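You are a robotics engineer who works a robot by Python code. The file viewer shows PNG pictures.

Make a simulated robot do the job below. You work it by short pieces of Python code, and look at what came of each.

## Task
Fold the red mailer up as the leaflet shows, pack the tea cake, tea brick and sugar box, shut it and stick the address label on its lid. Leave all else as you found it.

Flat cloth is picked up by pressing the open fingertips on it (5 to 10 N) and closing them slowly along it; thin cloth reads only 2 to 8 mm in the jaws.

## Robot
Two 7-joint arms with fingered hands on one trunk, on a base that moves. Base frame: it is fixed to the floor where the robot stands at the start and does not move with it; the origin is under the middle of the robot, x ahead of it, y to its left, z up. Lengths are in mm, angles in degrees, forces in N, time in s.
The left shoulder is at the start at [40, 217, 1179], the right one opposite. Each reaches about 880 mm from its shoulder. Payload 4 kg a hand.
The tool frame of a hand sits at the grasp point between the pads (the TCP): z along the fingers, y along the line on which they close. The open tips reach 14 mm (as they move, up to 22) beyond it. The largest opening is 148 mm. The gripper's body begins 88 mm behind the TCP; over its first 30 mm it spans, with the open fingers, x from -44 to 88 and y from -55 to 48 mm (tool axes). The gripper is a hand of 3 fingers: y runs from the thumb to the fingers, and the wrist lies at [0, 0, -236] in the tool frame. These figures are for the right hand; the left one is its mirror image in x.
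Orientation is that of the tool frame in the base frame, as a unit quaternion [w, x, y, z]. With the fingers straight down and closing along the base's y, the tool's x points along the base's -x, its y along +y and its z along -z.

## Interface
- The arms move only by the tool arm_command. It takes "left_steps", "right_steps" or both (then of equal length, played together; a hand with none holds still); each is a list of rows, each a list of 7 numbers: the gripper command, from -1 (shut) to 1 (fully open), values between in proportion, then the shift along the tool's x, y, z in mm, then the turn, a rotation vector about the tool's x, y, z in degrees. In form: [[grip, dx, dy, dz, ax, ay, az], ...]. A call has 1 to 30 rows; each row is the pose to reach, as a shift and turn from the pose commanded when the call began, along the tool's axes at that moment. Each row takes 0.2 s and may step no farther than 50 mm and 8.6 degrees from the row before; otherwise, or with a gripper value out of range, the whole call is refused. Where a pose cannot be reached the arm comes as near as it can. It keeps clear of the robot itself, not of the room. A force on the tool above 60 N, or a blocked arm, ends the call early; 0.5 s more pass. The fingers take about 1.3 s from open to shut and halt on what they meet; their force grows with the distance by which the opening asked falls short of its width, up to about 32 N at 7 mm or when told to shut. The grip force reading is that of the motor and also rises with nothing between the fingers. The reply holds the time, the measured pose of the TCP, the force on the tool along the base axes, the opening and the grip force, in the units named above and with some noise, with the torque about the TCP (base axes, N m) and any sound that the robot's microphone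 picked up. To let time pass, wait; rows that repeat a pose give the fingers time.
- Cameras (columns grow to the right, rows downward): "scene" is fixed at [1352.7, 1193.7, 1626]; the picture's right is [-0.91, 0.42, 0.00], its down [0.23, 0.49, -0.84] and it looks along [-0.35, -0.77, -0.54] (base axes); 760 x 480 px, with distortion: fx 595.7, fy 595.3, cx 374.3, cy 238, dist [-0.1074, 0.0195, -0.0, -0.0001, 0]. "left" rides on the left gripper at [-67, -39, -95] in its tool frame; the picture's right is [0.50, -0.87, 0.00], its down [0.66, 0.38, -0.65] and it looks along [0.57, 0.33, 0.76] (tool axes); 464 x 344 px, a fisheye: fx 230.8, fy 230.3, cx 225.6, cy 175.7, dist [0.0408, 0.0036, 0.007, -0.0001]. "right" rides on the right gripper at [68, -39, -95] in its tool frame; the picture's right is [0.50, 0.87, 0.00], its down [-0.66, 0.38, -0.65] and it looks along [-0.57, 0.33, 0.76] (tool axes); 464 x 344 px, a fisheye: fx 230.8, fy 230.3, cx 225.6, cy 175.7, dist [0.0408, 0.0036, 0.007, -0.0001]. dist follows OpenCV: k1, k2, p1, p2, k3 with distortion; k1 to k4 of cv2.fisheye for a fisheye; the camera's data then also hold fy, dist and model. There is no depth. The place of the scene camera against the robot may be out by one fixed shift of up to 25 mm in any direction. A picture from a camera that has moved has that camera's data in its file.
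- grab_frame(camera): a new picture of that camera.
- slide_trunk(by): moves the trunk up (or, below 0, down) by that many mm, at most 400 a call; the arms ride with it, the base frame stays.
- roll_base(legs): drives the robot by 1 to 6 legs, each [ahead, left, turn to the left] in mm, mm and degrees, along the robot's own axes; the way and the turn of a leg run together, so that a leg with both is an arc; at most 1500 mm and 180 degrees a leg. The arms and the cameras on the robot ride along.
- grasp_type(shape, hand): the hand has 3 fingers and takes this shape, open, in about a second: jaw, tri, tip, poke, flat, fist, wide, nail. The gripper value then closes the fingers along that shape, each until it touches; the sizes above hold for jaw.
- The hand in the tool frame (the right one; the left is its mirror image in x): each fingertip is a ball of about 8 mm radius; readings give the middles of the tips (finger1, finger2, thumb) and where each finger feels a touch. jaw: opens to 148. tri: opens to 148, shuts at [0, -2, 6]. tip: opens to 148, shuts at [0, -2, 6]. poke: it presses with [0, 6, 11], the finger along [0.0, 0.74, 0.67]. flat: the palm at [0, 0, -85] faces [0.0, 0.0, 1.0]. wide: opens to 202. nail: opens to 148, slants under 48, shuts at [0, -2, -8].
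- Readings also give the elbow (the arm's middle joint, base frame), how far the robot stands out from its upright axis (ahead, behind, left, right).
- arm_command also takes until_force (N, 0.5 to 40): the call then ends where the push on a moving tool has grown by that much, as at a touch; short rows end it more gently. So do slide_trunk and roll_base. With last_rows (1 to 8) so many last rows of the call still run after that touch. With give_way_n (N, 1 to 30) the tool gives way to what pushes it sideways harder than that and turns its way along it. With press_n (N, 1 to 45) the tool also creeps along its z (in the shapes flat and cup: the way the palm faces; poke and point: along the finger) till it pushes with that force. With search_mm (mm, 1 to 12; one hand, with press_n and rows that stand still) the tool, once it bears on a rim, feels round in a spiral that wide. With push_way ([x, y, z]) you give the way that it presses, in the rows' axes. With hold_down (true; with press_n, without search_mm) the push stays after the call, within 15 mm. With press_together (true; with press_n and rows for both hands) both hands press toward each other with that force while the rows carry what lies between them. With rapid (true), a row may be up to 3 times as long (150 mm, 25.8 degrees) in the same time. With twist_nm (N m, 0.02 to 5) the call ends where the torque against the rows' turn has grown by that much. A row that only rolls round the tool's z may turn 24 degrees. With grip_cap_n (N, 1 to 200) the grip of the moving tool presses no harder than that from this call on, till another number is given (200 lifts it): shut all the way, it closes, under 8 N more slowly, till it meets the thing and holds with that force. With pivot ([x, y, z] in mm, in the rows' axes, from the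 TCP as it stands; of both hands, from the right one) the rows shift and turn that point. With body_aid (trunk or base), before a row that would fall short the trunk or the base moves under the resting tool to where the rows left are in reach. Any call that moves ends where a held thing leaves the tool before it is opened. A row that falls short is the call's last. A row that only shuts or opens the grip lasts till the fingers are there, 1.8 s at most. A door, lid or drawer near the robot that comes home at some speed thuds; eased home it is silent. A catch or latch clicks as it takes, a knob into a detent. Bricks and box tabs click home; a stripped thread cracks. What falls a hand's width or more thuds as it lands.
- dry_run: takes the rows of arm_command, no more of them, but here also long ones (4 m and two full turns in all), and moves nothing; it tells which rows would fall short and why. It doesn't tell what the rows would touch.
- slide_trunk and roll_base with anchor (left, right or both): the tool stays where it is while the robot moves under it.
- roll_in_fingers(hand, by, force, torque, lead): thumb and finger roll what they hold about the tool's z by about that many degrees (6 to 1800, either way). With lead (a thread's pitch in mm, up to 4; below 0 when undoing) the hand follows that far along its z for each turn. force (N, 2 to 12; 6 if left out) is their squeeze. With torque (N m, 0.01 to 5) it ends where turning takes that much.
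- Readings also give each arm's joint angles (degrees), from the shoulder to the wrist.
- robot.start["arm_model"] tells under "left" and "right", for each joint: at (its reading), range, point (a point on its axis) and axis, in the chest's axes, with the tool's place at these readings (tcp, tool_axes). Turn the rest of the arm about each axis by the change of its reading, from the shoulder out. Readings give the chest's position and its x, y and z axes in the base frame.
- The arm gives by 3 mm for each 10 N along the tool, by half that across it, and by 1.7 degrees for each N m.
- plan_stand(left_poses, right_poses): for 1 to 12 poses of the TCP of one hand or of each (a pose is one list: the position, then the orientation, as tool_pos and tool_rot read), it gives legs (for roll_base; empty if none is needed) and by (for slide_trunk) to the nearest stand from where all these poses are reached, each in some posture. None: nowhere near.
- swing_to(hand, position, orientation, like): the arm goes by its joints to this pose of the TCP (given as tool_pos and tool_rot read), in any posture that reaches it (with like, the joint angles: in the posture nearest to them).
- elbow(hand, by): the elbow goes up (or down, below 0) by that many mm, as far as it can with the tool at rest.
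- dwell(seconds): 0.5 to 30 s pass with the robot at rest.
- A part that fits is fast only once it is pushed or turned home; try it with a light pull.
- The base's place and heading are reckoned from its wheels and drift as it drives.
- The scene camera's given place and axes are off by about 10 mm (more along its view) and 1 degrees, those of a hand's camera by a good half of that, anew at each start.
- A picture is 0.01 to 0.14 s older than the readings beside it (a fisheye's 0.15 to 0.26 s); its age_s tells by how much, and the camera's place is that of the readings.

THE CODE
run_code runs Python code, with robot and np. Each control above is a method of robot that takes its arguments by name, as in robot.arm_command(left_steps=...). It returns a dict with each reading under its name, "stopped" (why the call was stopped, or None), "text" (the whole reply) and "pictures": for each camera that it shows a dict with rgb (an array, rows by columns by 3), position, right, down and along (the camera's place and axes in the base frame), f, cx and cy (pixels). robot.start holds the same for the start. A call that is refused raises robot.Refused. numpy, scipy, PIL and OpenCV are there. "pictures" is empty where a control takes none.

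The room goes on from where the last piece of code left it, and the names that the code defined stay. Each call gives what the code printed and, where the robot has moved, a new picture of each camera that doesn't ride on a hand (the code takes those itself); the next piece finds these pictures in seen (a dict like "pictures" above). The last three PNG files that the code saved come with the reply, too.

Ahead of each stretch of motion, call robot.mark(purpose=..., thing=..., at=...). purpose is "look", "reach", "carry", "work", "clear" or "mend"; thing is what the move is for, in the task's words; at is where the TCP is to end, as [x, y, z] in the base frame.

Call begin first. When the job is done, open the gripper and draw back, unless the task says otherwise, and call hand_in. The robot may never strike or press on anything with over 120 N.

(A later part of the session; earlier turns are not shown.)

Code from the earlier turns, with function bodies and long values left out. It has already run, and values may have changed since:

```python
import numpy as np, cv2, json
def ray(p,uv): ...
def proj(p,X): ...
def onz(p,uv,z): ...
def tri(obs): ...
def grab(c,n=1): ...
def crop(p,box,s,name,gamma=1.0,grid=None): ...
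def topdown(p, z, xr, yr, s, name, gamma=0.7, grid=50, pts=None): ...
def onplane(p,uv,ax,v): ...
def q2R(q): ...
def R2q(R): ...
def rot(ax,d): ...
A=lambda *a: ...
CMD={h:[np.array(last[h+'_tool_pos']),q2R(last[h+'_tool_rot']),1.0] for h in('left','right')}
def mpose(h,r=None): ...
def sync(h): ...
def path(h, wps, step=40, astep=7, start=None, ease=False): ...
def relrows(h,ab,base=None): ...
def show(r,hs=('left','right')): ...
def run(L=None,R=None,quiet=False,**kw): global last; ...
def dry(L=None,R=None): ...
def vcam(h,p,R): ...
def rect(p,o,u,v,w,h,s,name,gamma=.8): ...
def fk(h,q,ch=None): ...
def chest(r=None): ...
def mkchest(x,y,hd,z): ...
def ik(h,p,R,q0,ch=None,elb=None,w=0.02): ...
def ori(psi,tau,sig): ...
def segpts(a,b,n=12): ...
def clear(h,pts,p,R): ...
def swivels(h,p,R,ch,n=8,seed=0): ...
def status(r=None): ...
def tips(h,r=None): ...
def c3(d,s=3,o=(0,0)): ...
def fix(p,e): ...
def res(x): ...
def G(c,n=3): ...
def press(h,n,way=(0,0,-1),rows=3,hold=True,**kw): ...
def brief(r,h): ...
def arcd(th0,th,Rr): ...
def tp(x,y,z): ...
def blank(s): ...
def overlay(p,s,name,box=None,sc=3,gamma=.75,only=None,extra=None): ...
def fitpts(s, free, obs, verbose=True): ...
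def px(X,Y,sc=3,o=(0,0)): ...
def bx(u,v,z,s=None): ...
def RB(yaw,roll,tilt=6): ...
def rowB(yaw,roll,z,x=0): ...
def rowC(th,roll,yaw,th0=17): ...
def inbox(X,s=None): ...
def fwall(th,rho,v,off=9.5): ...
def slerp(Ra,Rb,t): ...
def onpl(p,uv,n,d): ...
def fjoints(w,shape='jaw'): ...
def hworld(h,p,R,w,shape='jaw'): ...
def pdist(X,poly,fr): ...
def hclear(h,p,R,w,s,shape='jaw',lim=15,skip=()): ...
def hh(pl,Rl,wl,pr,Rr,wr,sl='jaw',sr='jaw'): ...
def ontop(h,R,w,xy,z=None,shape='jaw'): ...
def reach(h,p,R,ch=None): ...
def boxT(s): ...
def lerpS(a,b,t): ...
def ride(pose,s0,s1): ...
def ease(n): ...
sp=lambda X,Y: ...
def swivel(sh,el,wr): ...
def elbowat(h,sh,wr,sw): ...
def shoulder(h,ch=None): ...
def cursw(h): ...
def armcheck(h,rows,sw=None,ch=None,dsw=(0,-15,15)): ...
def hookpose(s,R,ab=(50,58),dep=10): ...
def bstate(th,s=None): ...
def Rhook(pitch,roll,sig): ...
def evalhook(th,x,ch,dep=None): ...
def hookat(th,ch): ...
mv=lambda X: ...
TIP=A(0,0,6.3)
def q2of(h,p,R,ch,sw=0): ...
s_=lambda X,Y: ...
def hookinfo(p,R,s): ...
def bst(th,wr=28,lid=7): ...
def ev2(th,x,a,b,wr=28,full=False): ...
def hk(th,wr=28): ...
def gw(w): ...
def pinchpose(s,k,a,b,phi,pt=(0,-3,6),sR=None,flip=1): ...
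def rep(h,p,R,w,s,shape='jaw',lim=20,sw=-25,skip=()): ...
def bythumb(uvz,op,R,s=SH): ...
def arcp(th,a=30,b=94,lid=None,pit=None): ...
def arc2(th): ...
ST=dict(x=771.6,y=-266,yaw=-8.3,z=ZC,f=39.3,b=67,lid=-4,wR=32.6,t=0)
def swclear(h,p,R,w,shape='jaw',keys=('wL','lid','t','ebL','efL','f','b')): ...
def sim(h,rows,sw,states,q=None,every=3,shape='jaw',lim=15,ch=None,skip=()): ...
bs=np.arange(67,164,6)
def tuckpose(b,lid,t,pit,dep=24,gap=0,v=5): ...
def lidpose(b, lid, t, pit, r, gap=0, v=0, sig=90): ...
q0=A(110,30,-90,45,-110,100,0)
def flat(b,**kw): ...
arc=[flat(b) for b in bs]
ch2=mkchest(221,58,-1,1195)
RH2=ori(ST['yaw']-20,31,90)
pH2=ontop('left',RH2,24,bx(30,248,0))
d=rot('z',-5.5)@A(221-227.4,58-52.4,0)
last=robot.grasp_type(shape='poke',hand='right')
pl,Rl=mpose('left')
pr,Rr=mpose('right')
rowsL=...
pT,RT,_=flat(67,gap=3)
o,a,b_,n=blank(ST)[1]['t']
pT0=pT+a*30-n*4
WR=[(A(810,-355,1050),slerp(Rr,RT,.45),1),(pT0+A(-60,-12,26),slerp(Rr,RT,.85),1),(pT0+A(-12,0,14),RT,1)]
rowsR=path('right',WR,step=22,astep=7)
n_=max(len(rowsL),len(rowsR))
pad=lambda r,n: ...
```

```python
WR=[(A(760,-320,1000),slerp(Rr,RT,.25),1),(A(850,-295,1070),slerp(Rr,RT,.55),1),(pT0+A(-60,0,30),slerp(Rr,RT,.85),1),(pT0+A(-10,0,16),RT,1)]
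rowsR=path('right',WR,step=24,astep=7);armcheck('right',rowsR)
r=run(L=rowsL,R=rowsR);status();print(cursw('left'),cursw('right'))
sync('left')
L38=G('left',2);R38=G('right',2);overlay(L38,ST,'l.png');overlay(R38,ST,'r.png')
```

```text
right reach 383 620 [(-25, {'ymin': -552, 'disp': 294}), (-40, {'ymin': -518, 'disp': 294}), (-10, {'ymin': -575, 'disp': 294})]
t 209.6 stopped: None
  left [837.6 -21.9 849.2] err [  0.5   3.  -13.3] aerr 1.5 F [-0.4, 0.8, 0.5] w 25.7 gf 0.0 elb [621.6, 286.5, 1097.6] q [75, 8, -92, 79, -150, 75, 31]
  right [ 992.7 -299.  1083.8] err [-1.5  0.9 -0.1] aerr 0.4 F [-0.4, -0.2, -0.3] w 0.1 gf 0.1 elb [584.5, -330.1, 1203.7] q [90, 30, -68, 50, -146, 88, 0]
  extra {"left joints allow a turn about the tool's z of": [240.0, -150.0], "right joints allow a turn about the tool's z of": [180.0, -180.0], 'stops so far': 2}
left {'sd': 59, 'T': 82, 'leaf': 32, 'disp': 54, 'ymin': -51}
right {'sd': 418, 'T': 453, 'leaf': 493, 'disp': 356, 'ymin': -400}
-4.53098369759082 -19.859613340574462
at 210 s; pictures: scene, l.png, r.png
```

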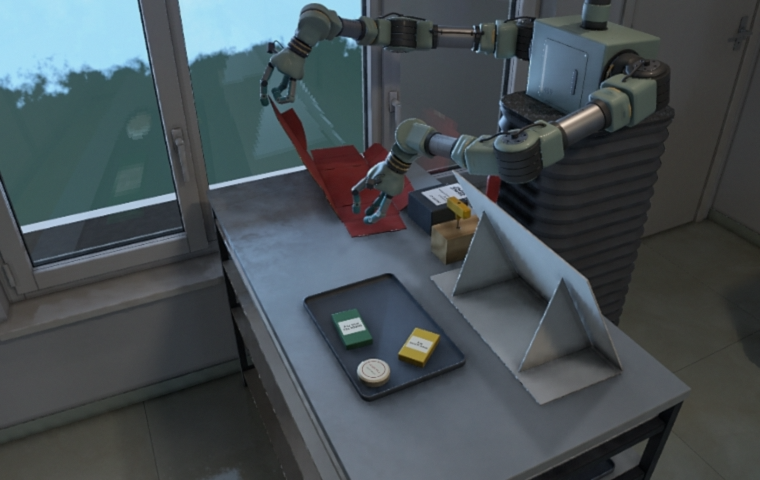

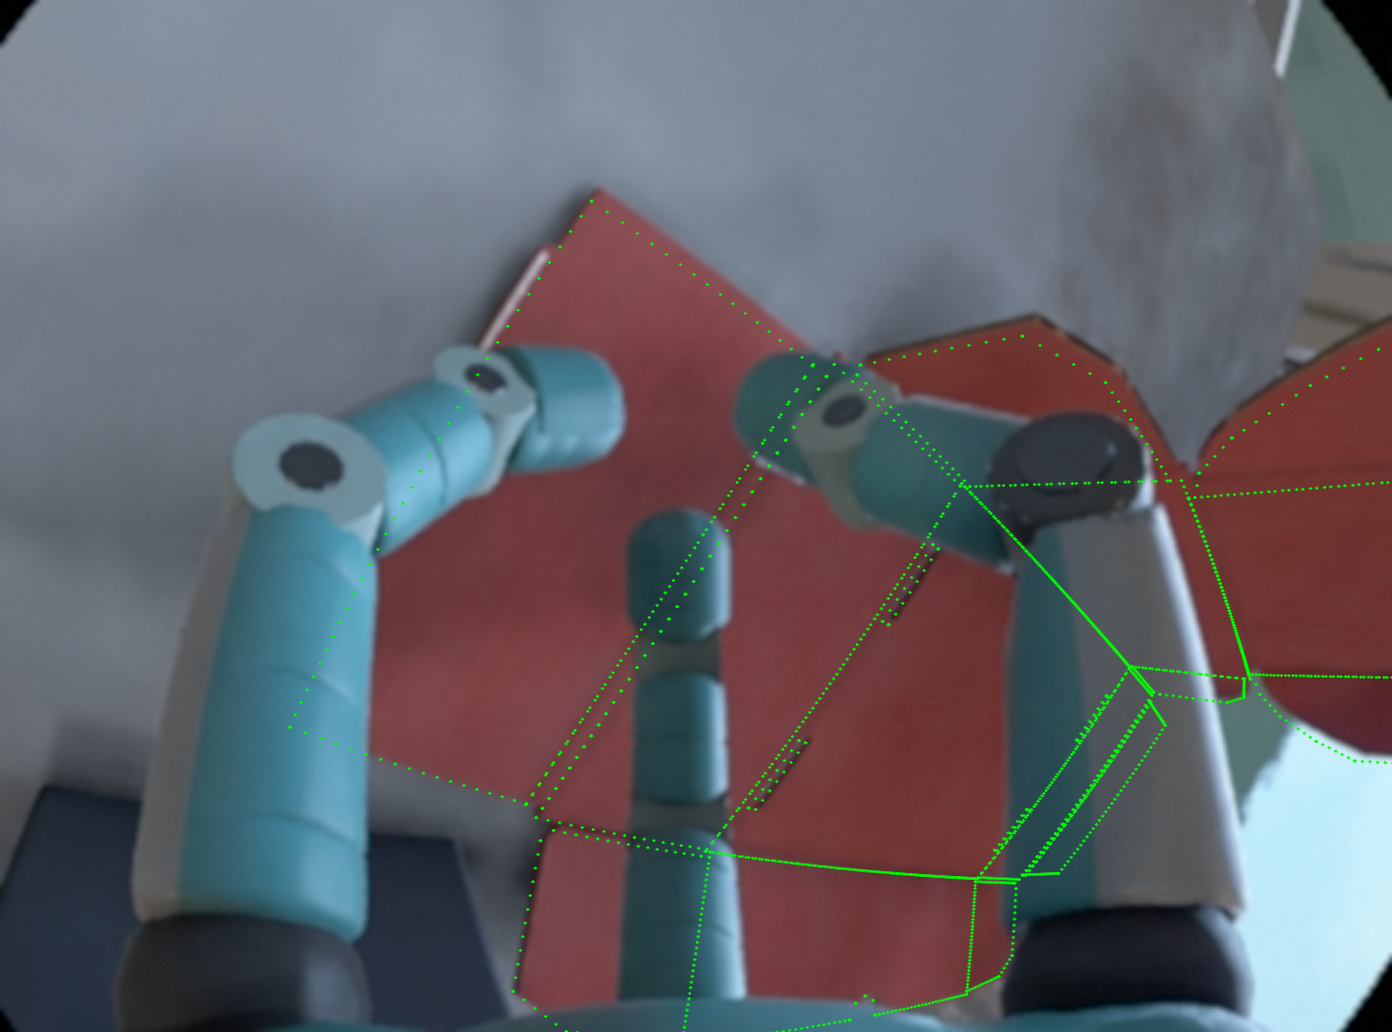

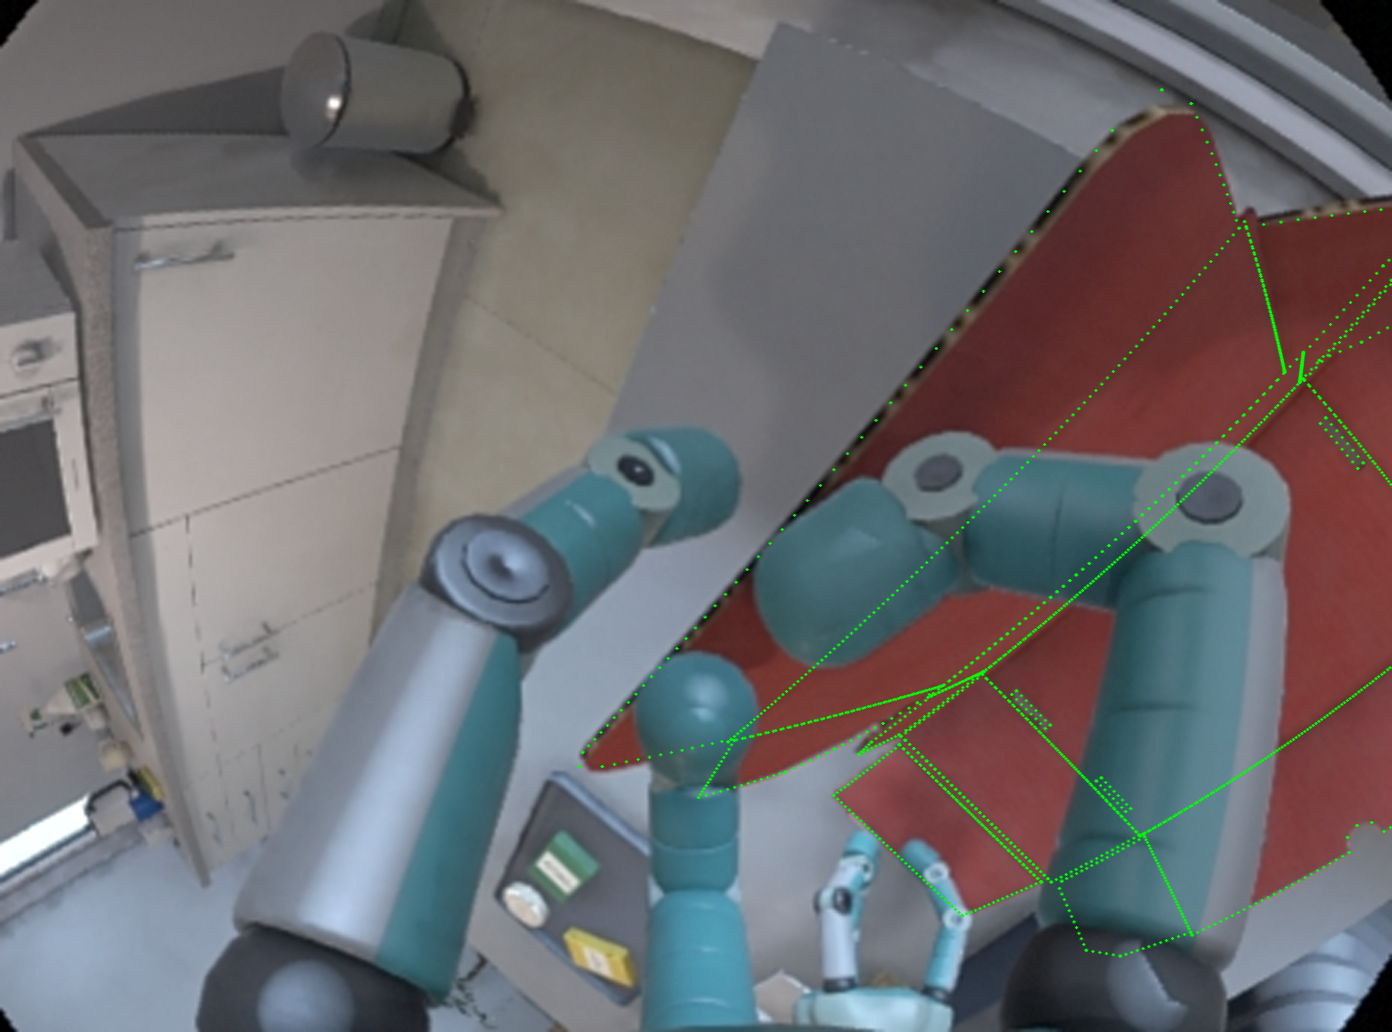

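```python
robot.mark(purpose='reach',thing='left side panel of the red mailer (hold it down)',at=pH2.round().tolist())
last=robot.elbow(hand='left',by=45);sync('left')
last=robot.elbow(hand='right',by=55);print(cursw('left'),cursw('right'))
rowsL=path('left',[(pH2+A(0,0,1.5),RH2,gw(24),5)])
rowsR=path('right',[(pT0+A(-2,0,0),RT,1,2),(pT+A(3,0,10),RT,1,2),(pT,RT,1,1)])
r=run(L=rowsL,R=rowsR)
r=press('left',22);status()
```

```text
11.093662424771177 9.485396083778284
t 214.0 stopped: None
  left [836.9 -26.9 824.7] err [-0.2 -2.   2.7] aerr 0.3 F [-0.6, 1.3, -1.1] w 25.7 gf 0.2 elb [627.6, 275.4, 1116.5] q [80, 6, -106, 77, -142, 61, 44]
  right [ 988.6 -295.  1042.2] err [ 1.4  2.5 -0.8] aerr 0.4 F [0.0, 0.4, 0.0] w 0.1 gf 0.0 elb [573.7, -347.1, 1239.1] q [98, 33, -101, 55, -119, 68, 16]
  extra {"left joints allow a turn about the tool's z of": [250.0, -150.0], "right joints allow a turn about the tool's z of": [170.0, -190.0], 'stops so far': 2}
t 215.5 stopped: None
  left [837.7 -27.4 819.6] err [ 0.8 -0.5 -5.1] aerr 0.5 F [-3.8, 3.5, 20.4] w 24.8 gf 0.0 elb [622.3, 274.9, 1117.2] q [79, 6, -106, 76, -143, 60, 44]
  extra {'left_mean force': [-2.98, 1.84, 12.3], 'left_still pressing with': 22, 'left_touch': [[-12.5, 9.2, 14.2], [12.2, 10.3, 13.9], None], 'right_mean force': [0.21, 0.0, 0.12], "left joints allow a turn about the tool's z of": [250.0, -150.0], 'stops so far': 2}
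left {'sd': 54, 'T': 63, 'leaf': 37, 'disp': 36, 'ymin': -54}
right {'sd': 430, 'T': 454, 'leaf': 476, 'disp': 367, 'ymin': -411}
at 215 s; pictures: scene
```

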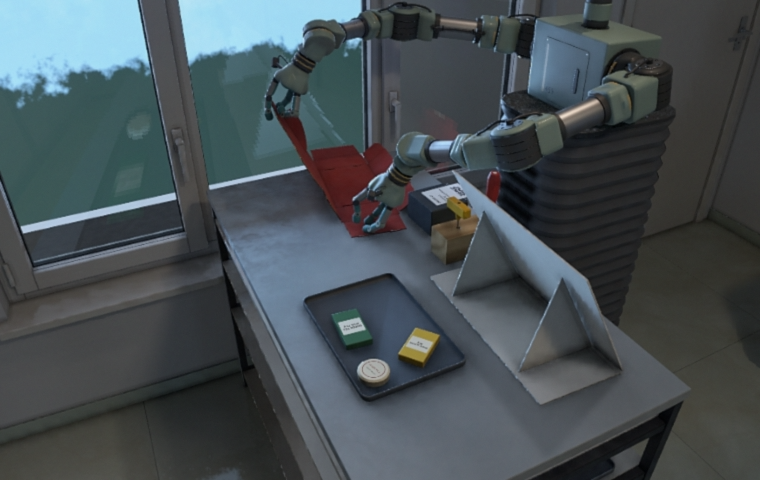

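```python
bs=list(np.arange(70,149,4.6));arc=[flat(b) for b in bs]
rows=[(p_,R_,1) for p_,R_,s in arc]
robot.mark(purpose='work',thing='back wall of the red mailer',at=rows[-1][0].round().tolist())
r=run(R=rows);status();print(cursw('right'),bs[-1])
L39=G('left',2);R39=G('right',1);S39=G('scene',3);sg=arc[-1][2]
overlay(L39,sg,'l.png');overlay(R39,sg,'r.png');overlay(S39,sg,'s.png',(260,80,500,260),6)
```

```text
t 219.8 stopped: None
  right [ 637.3 -245.5  924.5] err [-4.4  1.5  0.7] aerr 0.4 F [0.6, 0.0, 1.7] w 0.1 gf 0.1 elb [461.0, -466.1, 1231.4] q [103, 59, -115, 125, -124, 87, 48]
  extra {'left_still pressing with': 22, 'left_touch': [[-11.7, 13.3, 14.1], [12.9, 12.9, 14.0], None], 'right_touch': [None, None, [1.2, 1.8, 15.0]], "right joints allow a turn about the tool's z of": [160.0, -230.0], 'stops so far': 2}
left {'sd': 55, 'T': 65, 'leaf': 37, 'disp': 36, 'ymin': -53}
right {'sd': 346, 'T': 320, 'leaf': 417, 'disp': 203, 'ymin': -538}
13.97046373283336 148.1999999999999
at 220 s; pictures: scene, l.png, r.png, s.png
```

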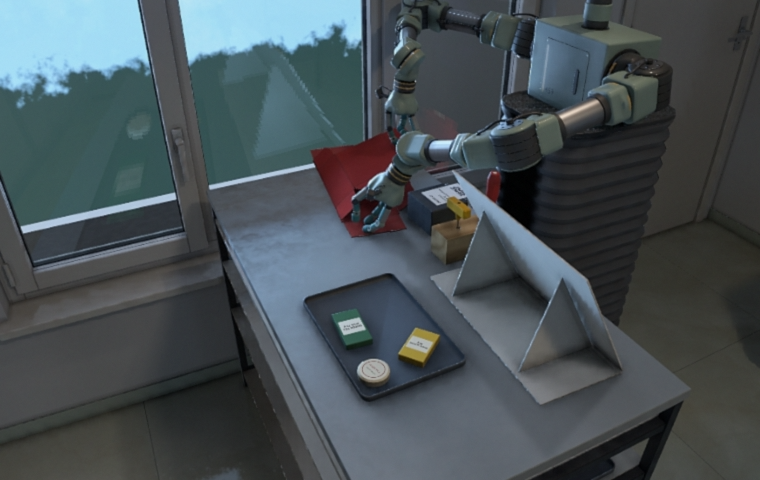

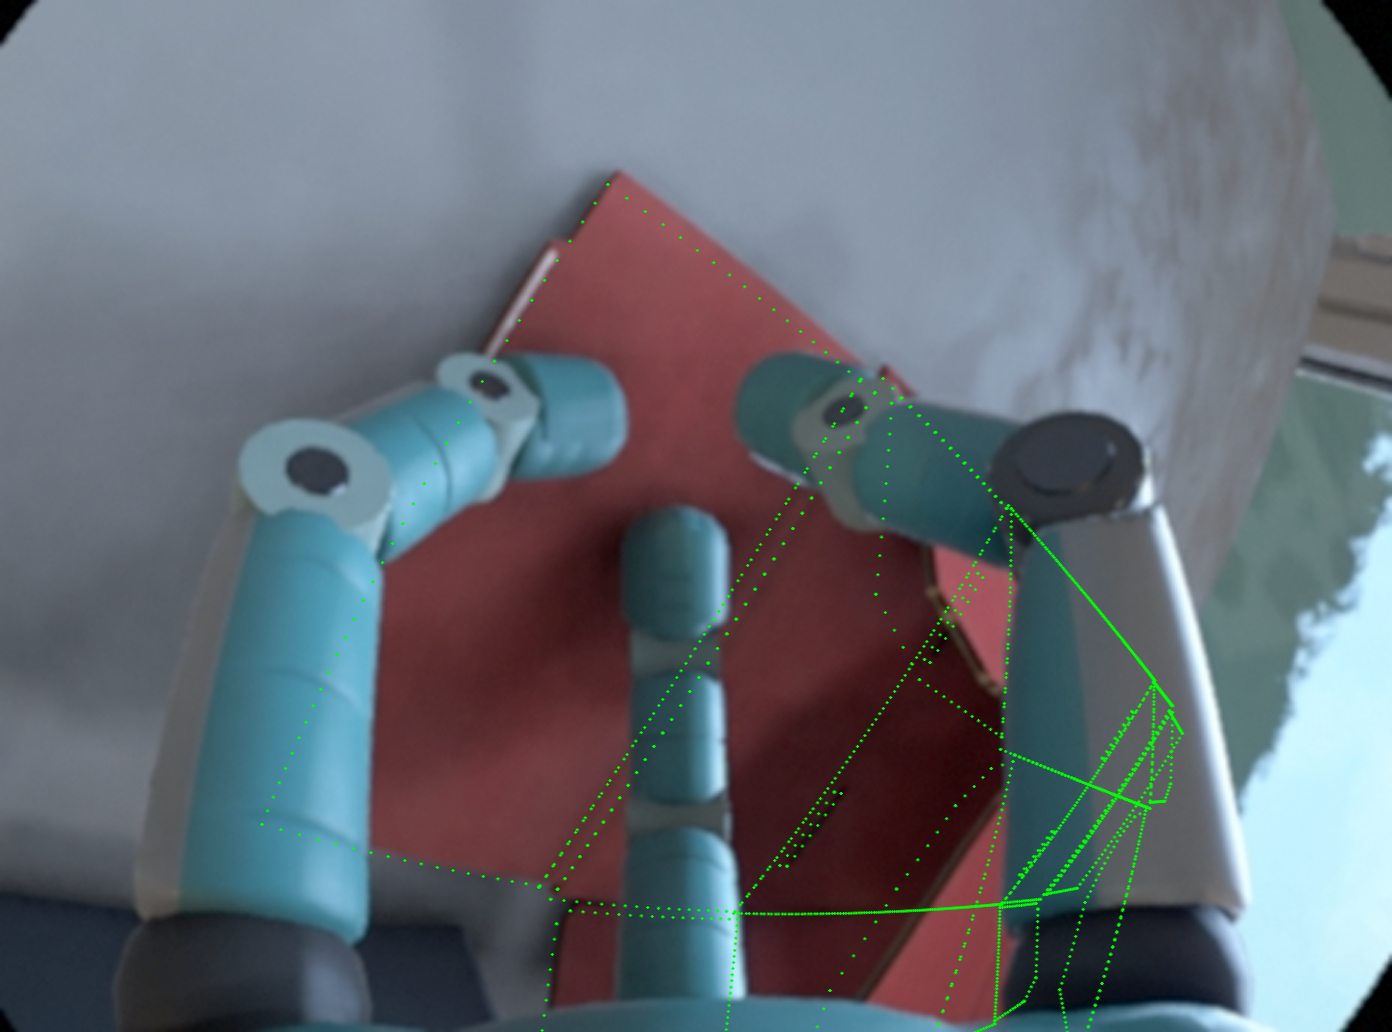

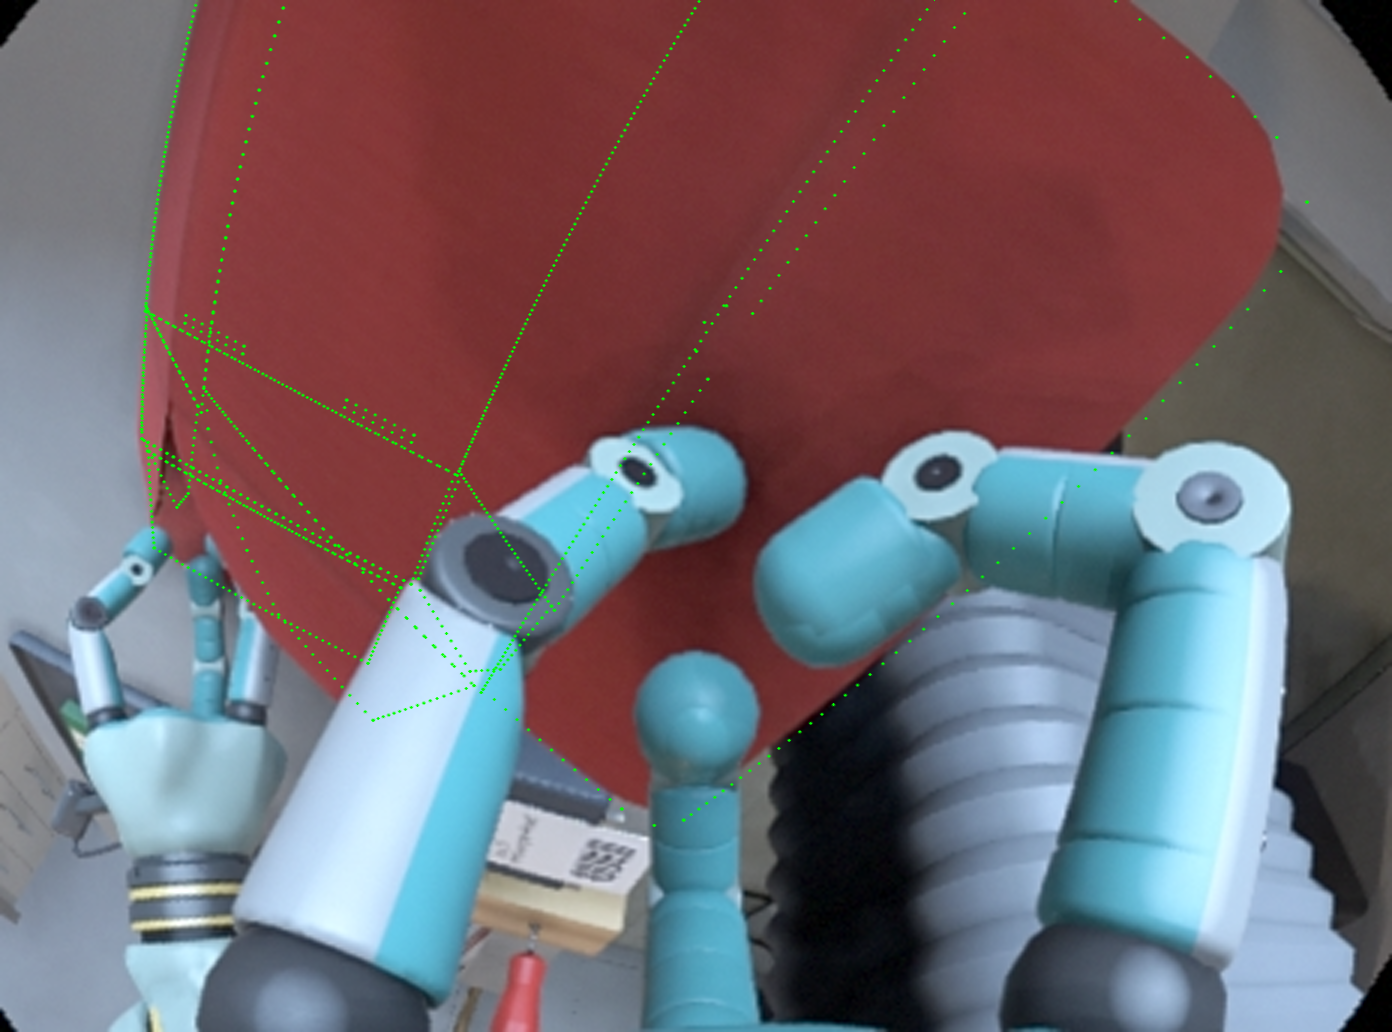

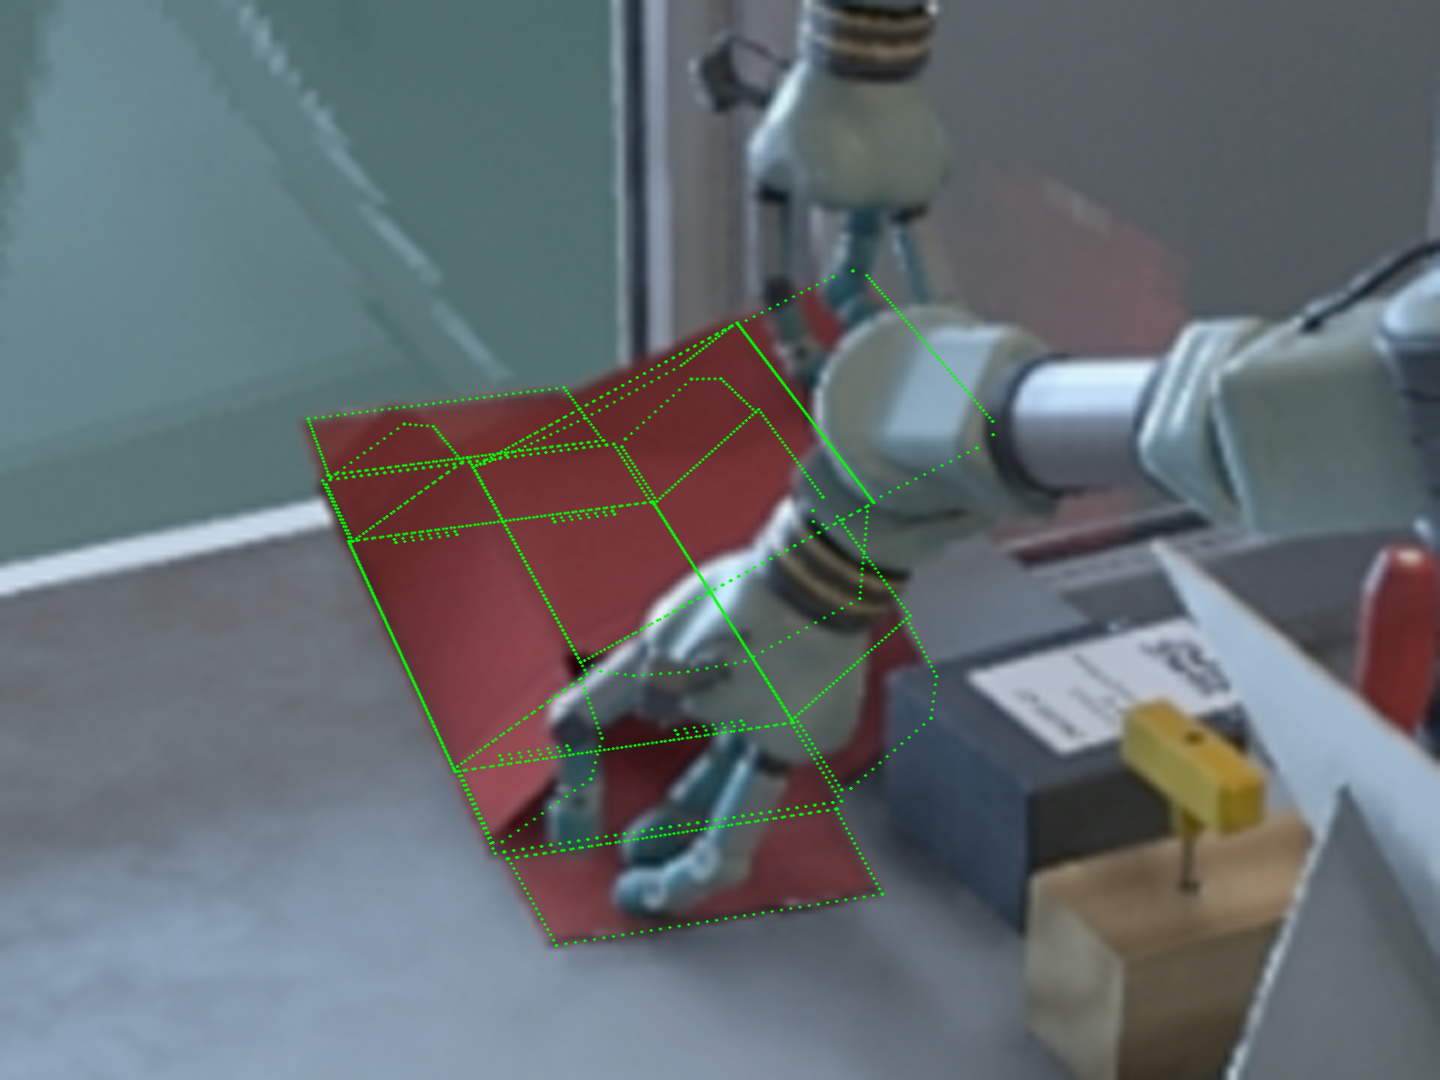

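```python
s6=lambda X,Y:px(X,Y,6,(260,80))
obs=[(L39,'iL',2,px(620,172)),(L39,'sL',2,px(884,368)),(L39,'ebL',3,px(932,592)),(L39,'ebL',4,px(990,690)),(L39,'wL',('e',2),px(930,895)),(L39,'iL',('e',1),px(450,430)),
(R39,'t',('e',3),px(1200,335)),(R39,'t',('e',3),px(790,735)),(R39,'lid',('e',1),px(740,270)),(R39,'lid',('e',3),px(190,150)),(R39,'b',('e',3),px(165,130)),(S39,'lid',3,s6(570,660))]
sg2=fitpts(sg,['x','y','b','lid','t'],obs)
overlay(L39,sg2,'l.png');overlay(R39,sg2,'r.png')
T=tips('right')[2];o,a,b_,n=blank(sg2)[1]['t'];print((T-o)@a,(T-o)@n,last['right_wrist_force'])
```

```text
{'x': 772.1, 'y': -266.2, 'b': 136.4, 'lid': 26.4, 't': -21.6} res [-3.4  3.4  0.   2.8 -2.6 -3.7 -4.4 -7.   0.3 -1.3  0.1 -2.8 -6.  -0.4 -0.6 -1.9 -3.1]
25.014338601593284 -4.108345797276327 [0.6, 0.0, 1.7]
at 220 s; pictures: l.png, r.png
```

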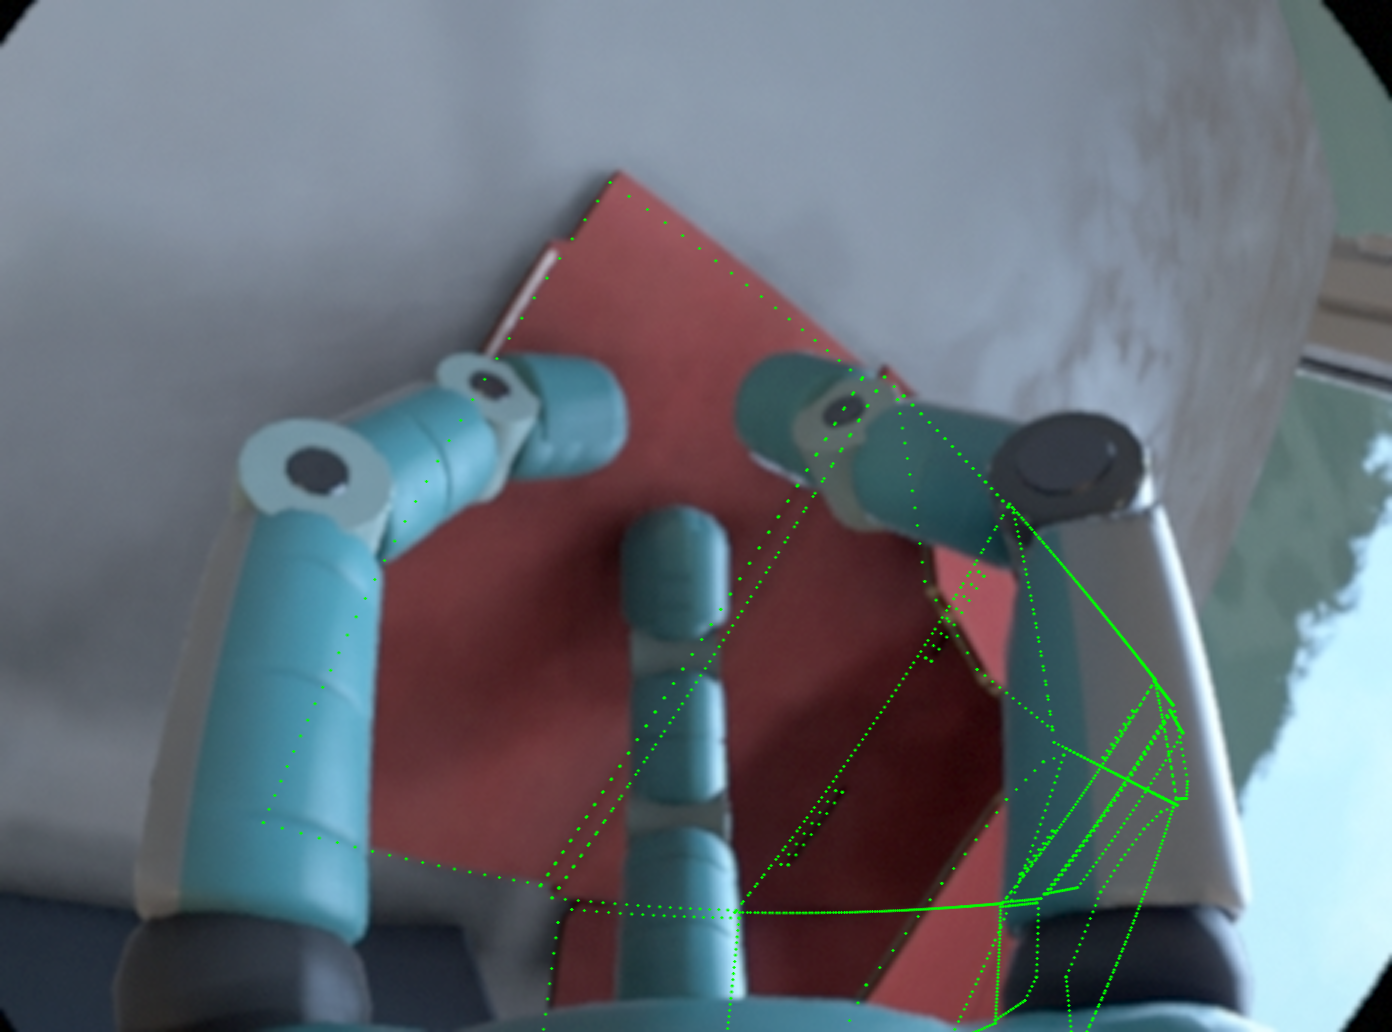

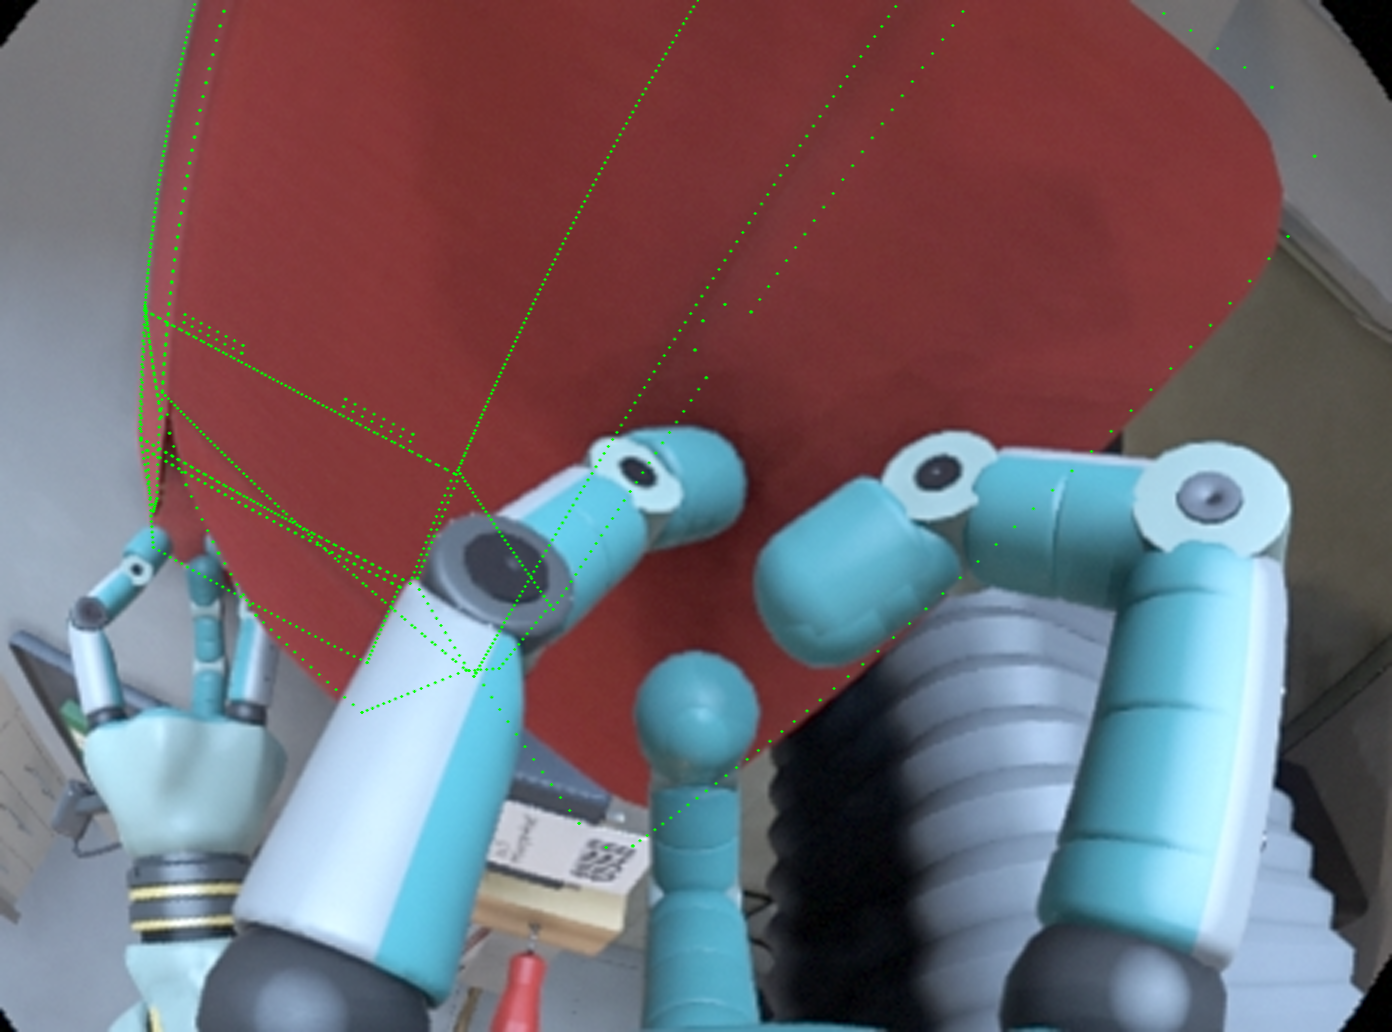

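```python
last=robot.dwell(seconds=2);print(last['text'][:1400])
L40=G('left',4);crop(L40,(270,100,400,344),5,'l.png',.6)
```

```text
clock: 221.8
left_tool_pos: [837.6, -26.7, 821.9]
left_tool_rot: [0.141, -0.493, 0.825, -0.235]
left_wrist_force: [-0.4, 0.9, 24.3]
left_mean force: [0.09, 0.63, 23.43]
left_still pressing with: 22
left_wrist_torque: [0.04, 0.08, 0.01]
left_width: 25.5
left_gripper_force: 0.1
left_shape: jaw
left_fingertips: [[-17.1, 10.0, 6.5], [16.1, 9.8, 5.7], [-0.7, -20.1, 4.9]]
left_touch: [[-14.1, 13.1, 14.8], [13.7, 12.4, 14.0], -]
left_joint angles: [78.9, 6.0, -105.5, 75.9, -142.3, 60.2, 43.5]
left_elbow: [621.6, 275.3, 1116.4]
right_tool_pos: [637.4, -245.4, 924.5]
right_tool_rot: [0.041, -0.651, 0.757, -0.044]
right_wrist_force: [-0.5, -0.9, 1.6]
right_mean force: [-0.07, -0.07, 1.39]
right_wrist_torque: [-0.03, 0.01, 0.02]
right_width: 0.1
right_gripper_force: 0.0
right_shape: poke
right_fingertips: [[15.7, 9.1, -33.0], [-16.9, 9.1, -33.0], [0.0, 0.0, 6.2]]
right_touch: [-, -, [2.2, 1.5, 15.1]]
right_joint angles: [103.4, 59.4, -114.7, 124.6, -124.0, 87.0, 48.1]
right_elbow: [461.0, -466.1, 1231.4]
trunk travel left (down, up): [-366.0, 140.0]
robot x, y, heading: [222.1, 58.4, -1.0]
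stands out: [654.0, 276.0, 296.0, 591.0]
chest position: [223.9, 53.5, 1194.7]
chest axes: [[0.9998, -0.0174, -0.0015], [0.0174, 0.9998, 0.0011], [0.0015, -0.0011, 1.0]]
stops so far: 2
at 222 s; pictures: scene, l.png
```

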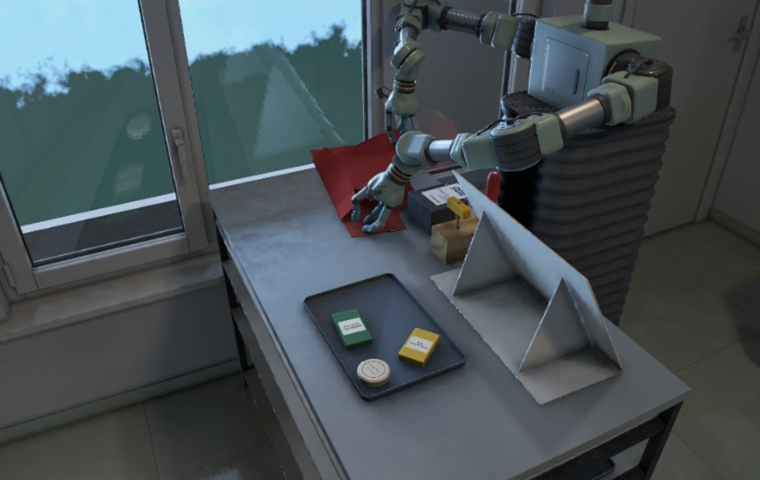

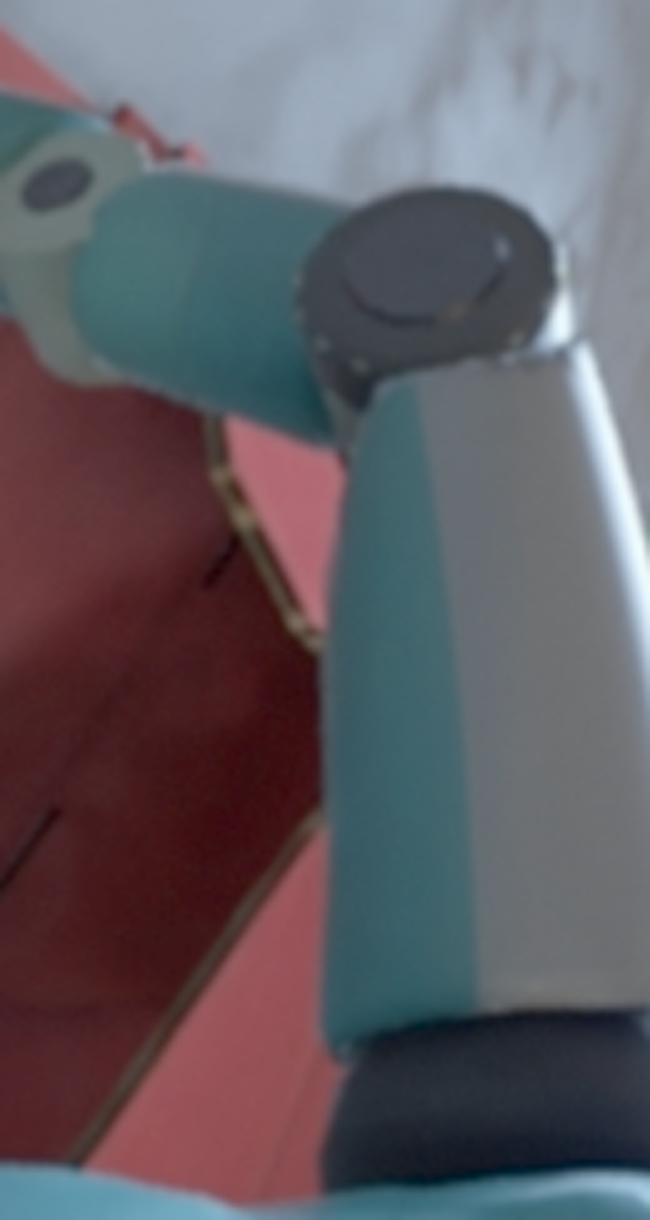

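```python
def wallpose(b,r,pit,k='b',v=0,sig=90,s=None):
    s=dict(s or ST,**{k:b});o,a,b_,n=blank(s)[1][k];R=ori(ST['yaw'],pit,sig)
    return o+a*r+b_*v-n*10.7-R@TIP,R,s
SL=[lidpose(134,l,0,pit,r) for r,l,pit in((150,23,4),(120,21,3),(90,19,2),(60,16,0),(30,12,0),(8,8,0))]
Wp=[wallpose(b,64,0,s=dict(ST,lid=5)) for b in (135,140,145,150,155,160,163)]
for p_,R_,s in SL+Wp[::2]: rep('right',p_,R_,0,s,'poke',lim=14,sw=14)
robot.mark(purpose='work',thing='back wall of the red mailer',at=Wp[-1][0].round().tolist())
r=run(R=[(p_,R_,1) for p_,R_,s in SL+Wp[:1]]+[(Wp[0][0],Wp[0][1],1)]*2);print(r.get('right_mean force'))
r=run(R=[(p_,R_,1) for p_,R_,s in Wp[1:4]],until_force=3.5)
last=robot.dwell(seconds=.6);print(last['right_mean force'],last['right_tool_pos'])
L40=G('left',2);overlay(L40,Wp[3][2],'l.png');S40=G('scene',3);overlay(S40,Wp[3][2],'s.png',(260,80,500,260),6)
```

```text
[ 667. -251.  930.] wr [ 651. -248. 1166.] el [ 475. -455. 1235.] reach 405 ymin -345 tab 115 {'lid': (0, 'tip2'), 't': (0, 'tip2')}
[ 696. -255.  922.] wr [ 684. -253. 1158.] el [ 491. -443. 1227.] reach 439 ymin -350 tab 107 {'lid': (0, 'tip2')}
[ 725. -259.  912.] wr [ 717. -258. 1148.] el [ 507. -429. 1218.] reach 473 ymin -354 tab 97 {'lid': (0, 'tip2')}
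[ 754. -263.  901.] wr [ 754. -263. 1137.] el [ 527. -410. 1207.] reach 511 ymin -359 tab 86 {'lid': (0, 'tip2')}
[ 781. -267.  888.] wr [ 781. -267. 1124.] el [ 542. -393. 1194.] reach 540 ymin -363 tab 73 {'lid': (0, 'tip2')}
[ 800. -270.  875.] wr [ 800. -270. 1111.] el [ 553. -378. 1183.] reach 561 ymin -365 tab 60 {'b': (3, 'tip2'), 'lid': (0, 'tip2')}
[ 814. -272.  861.] wr [ 814. -272. 1097.] el [ 561. -364. 1172.] reach 578 ymin -368 tab 47 {'b': (1, 'tip2'), 'lid': (6, 'tip2')}
[ 806. -271.  854.] wr [ 806. -271. 1090.] el [ 557. -370. 1169.] reach 570 ymin -366 tab 39 {'b': (0, 'tip2'), 'lid': (6, 'tip2')}
[ 799. -270.  845.] wr [ 799. -270. 1081.] el [ 554. -375. 1165.] reach 565 ymin -365 tab 30 {'b': (1, 'tip2'), 'lid': (6, 'tip2')}
[ 794. -269.  837.] wr [ 794. -269. 1073.] el [ 552. -377. 1160.] reach 562 ymin -365 tab 23 {'b': (0, 'tip2'), 'lid': (6, 'tip2')}
t 224.2 stopped: None
  right [ 812.3 -267.6  864.6] err [-2.2  4.7  3.3] aerr 0.3 F [-5.3, -0.5, 9.7] w 0.1 gf 0.0 elb [564.3, -363.0, 1186.9] q [91, 37, -112, 67, -105, 84, 12]
  extra {'left_mean force': [0.19, -0.72, 22.04], 'left_still pressing with': 22, 'left_touch': [[-14.0, 13.9, 15.1], [14.7, 12.5, 14.3], None], 'right_mean force': [-3.24, -0.5, 6.6], 'right_touch': [None, None, [5.3, 11.2, 9.9]], "right joints allow a turn about the tool's z of": [160.0, -180.0], 'stops so far': 2}
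[-3.24, -0.5, 6.6]
t 225.1 stopped: stopped in row 2 (right hand): the force on the tool changed by as much as was asked; the commanded pose now lies on the row's line, as far along as the tool got
  right [ 811.7 -267.4  867.2] err [ 9.5  3.1 17.4] aerr 0.3 F [-7.0, -0.5, 11.9] w 0.1 gf 0.0 elb [564.1, -362.1, 1190.7] q [91, 37, -112, 67, -105, 85, 11]
  extra {'left_still pressing with': 22, 'left_touch': [[-15.8, 13.8, 14.5], [16.4, 13.3, 16.2], None], 'right_touch': [None, None, [-4.5, -1.7, 15.1]], "right joints allow a turn about the tool's z of": [180.0, -180.0], 'stops so far': 2, 'stopped in row 2 (right hand)': "the force on the tool changed by as much as was asked; the commanded pose now lies on the row's line, as far along as the tool got"}
[-5.98, 0.21, 11.55] [812.4, -268.0, 867.6]
at 226 s; pictures: scene, l.png, s.png
```

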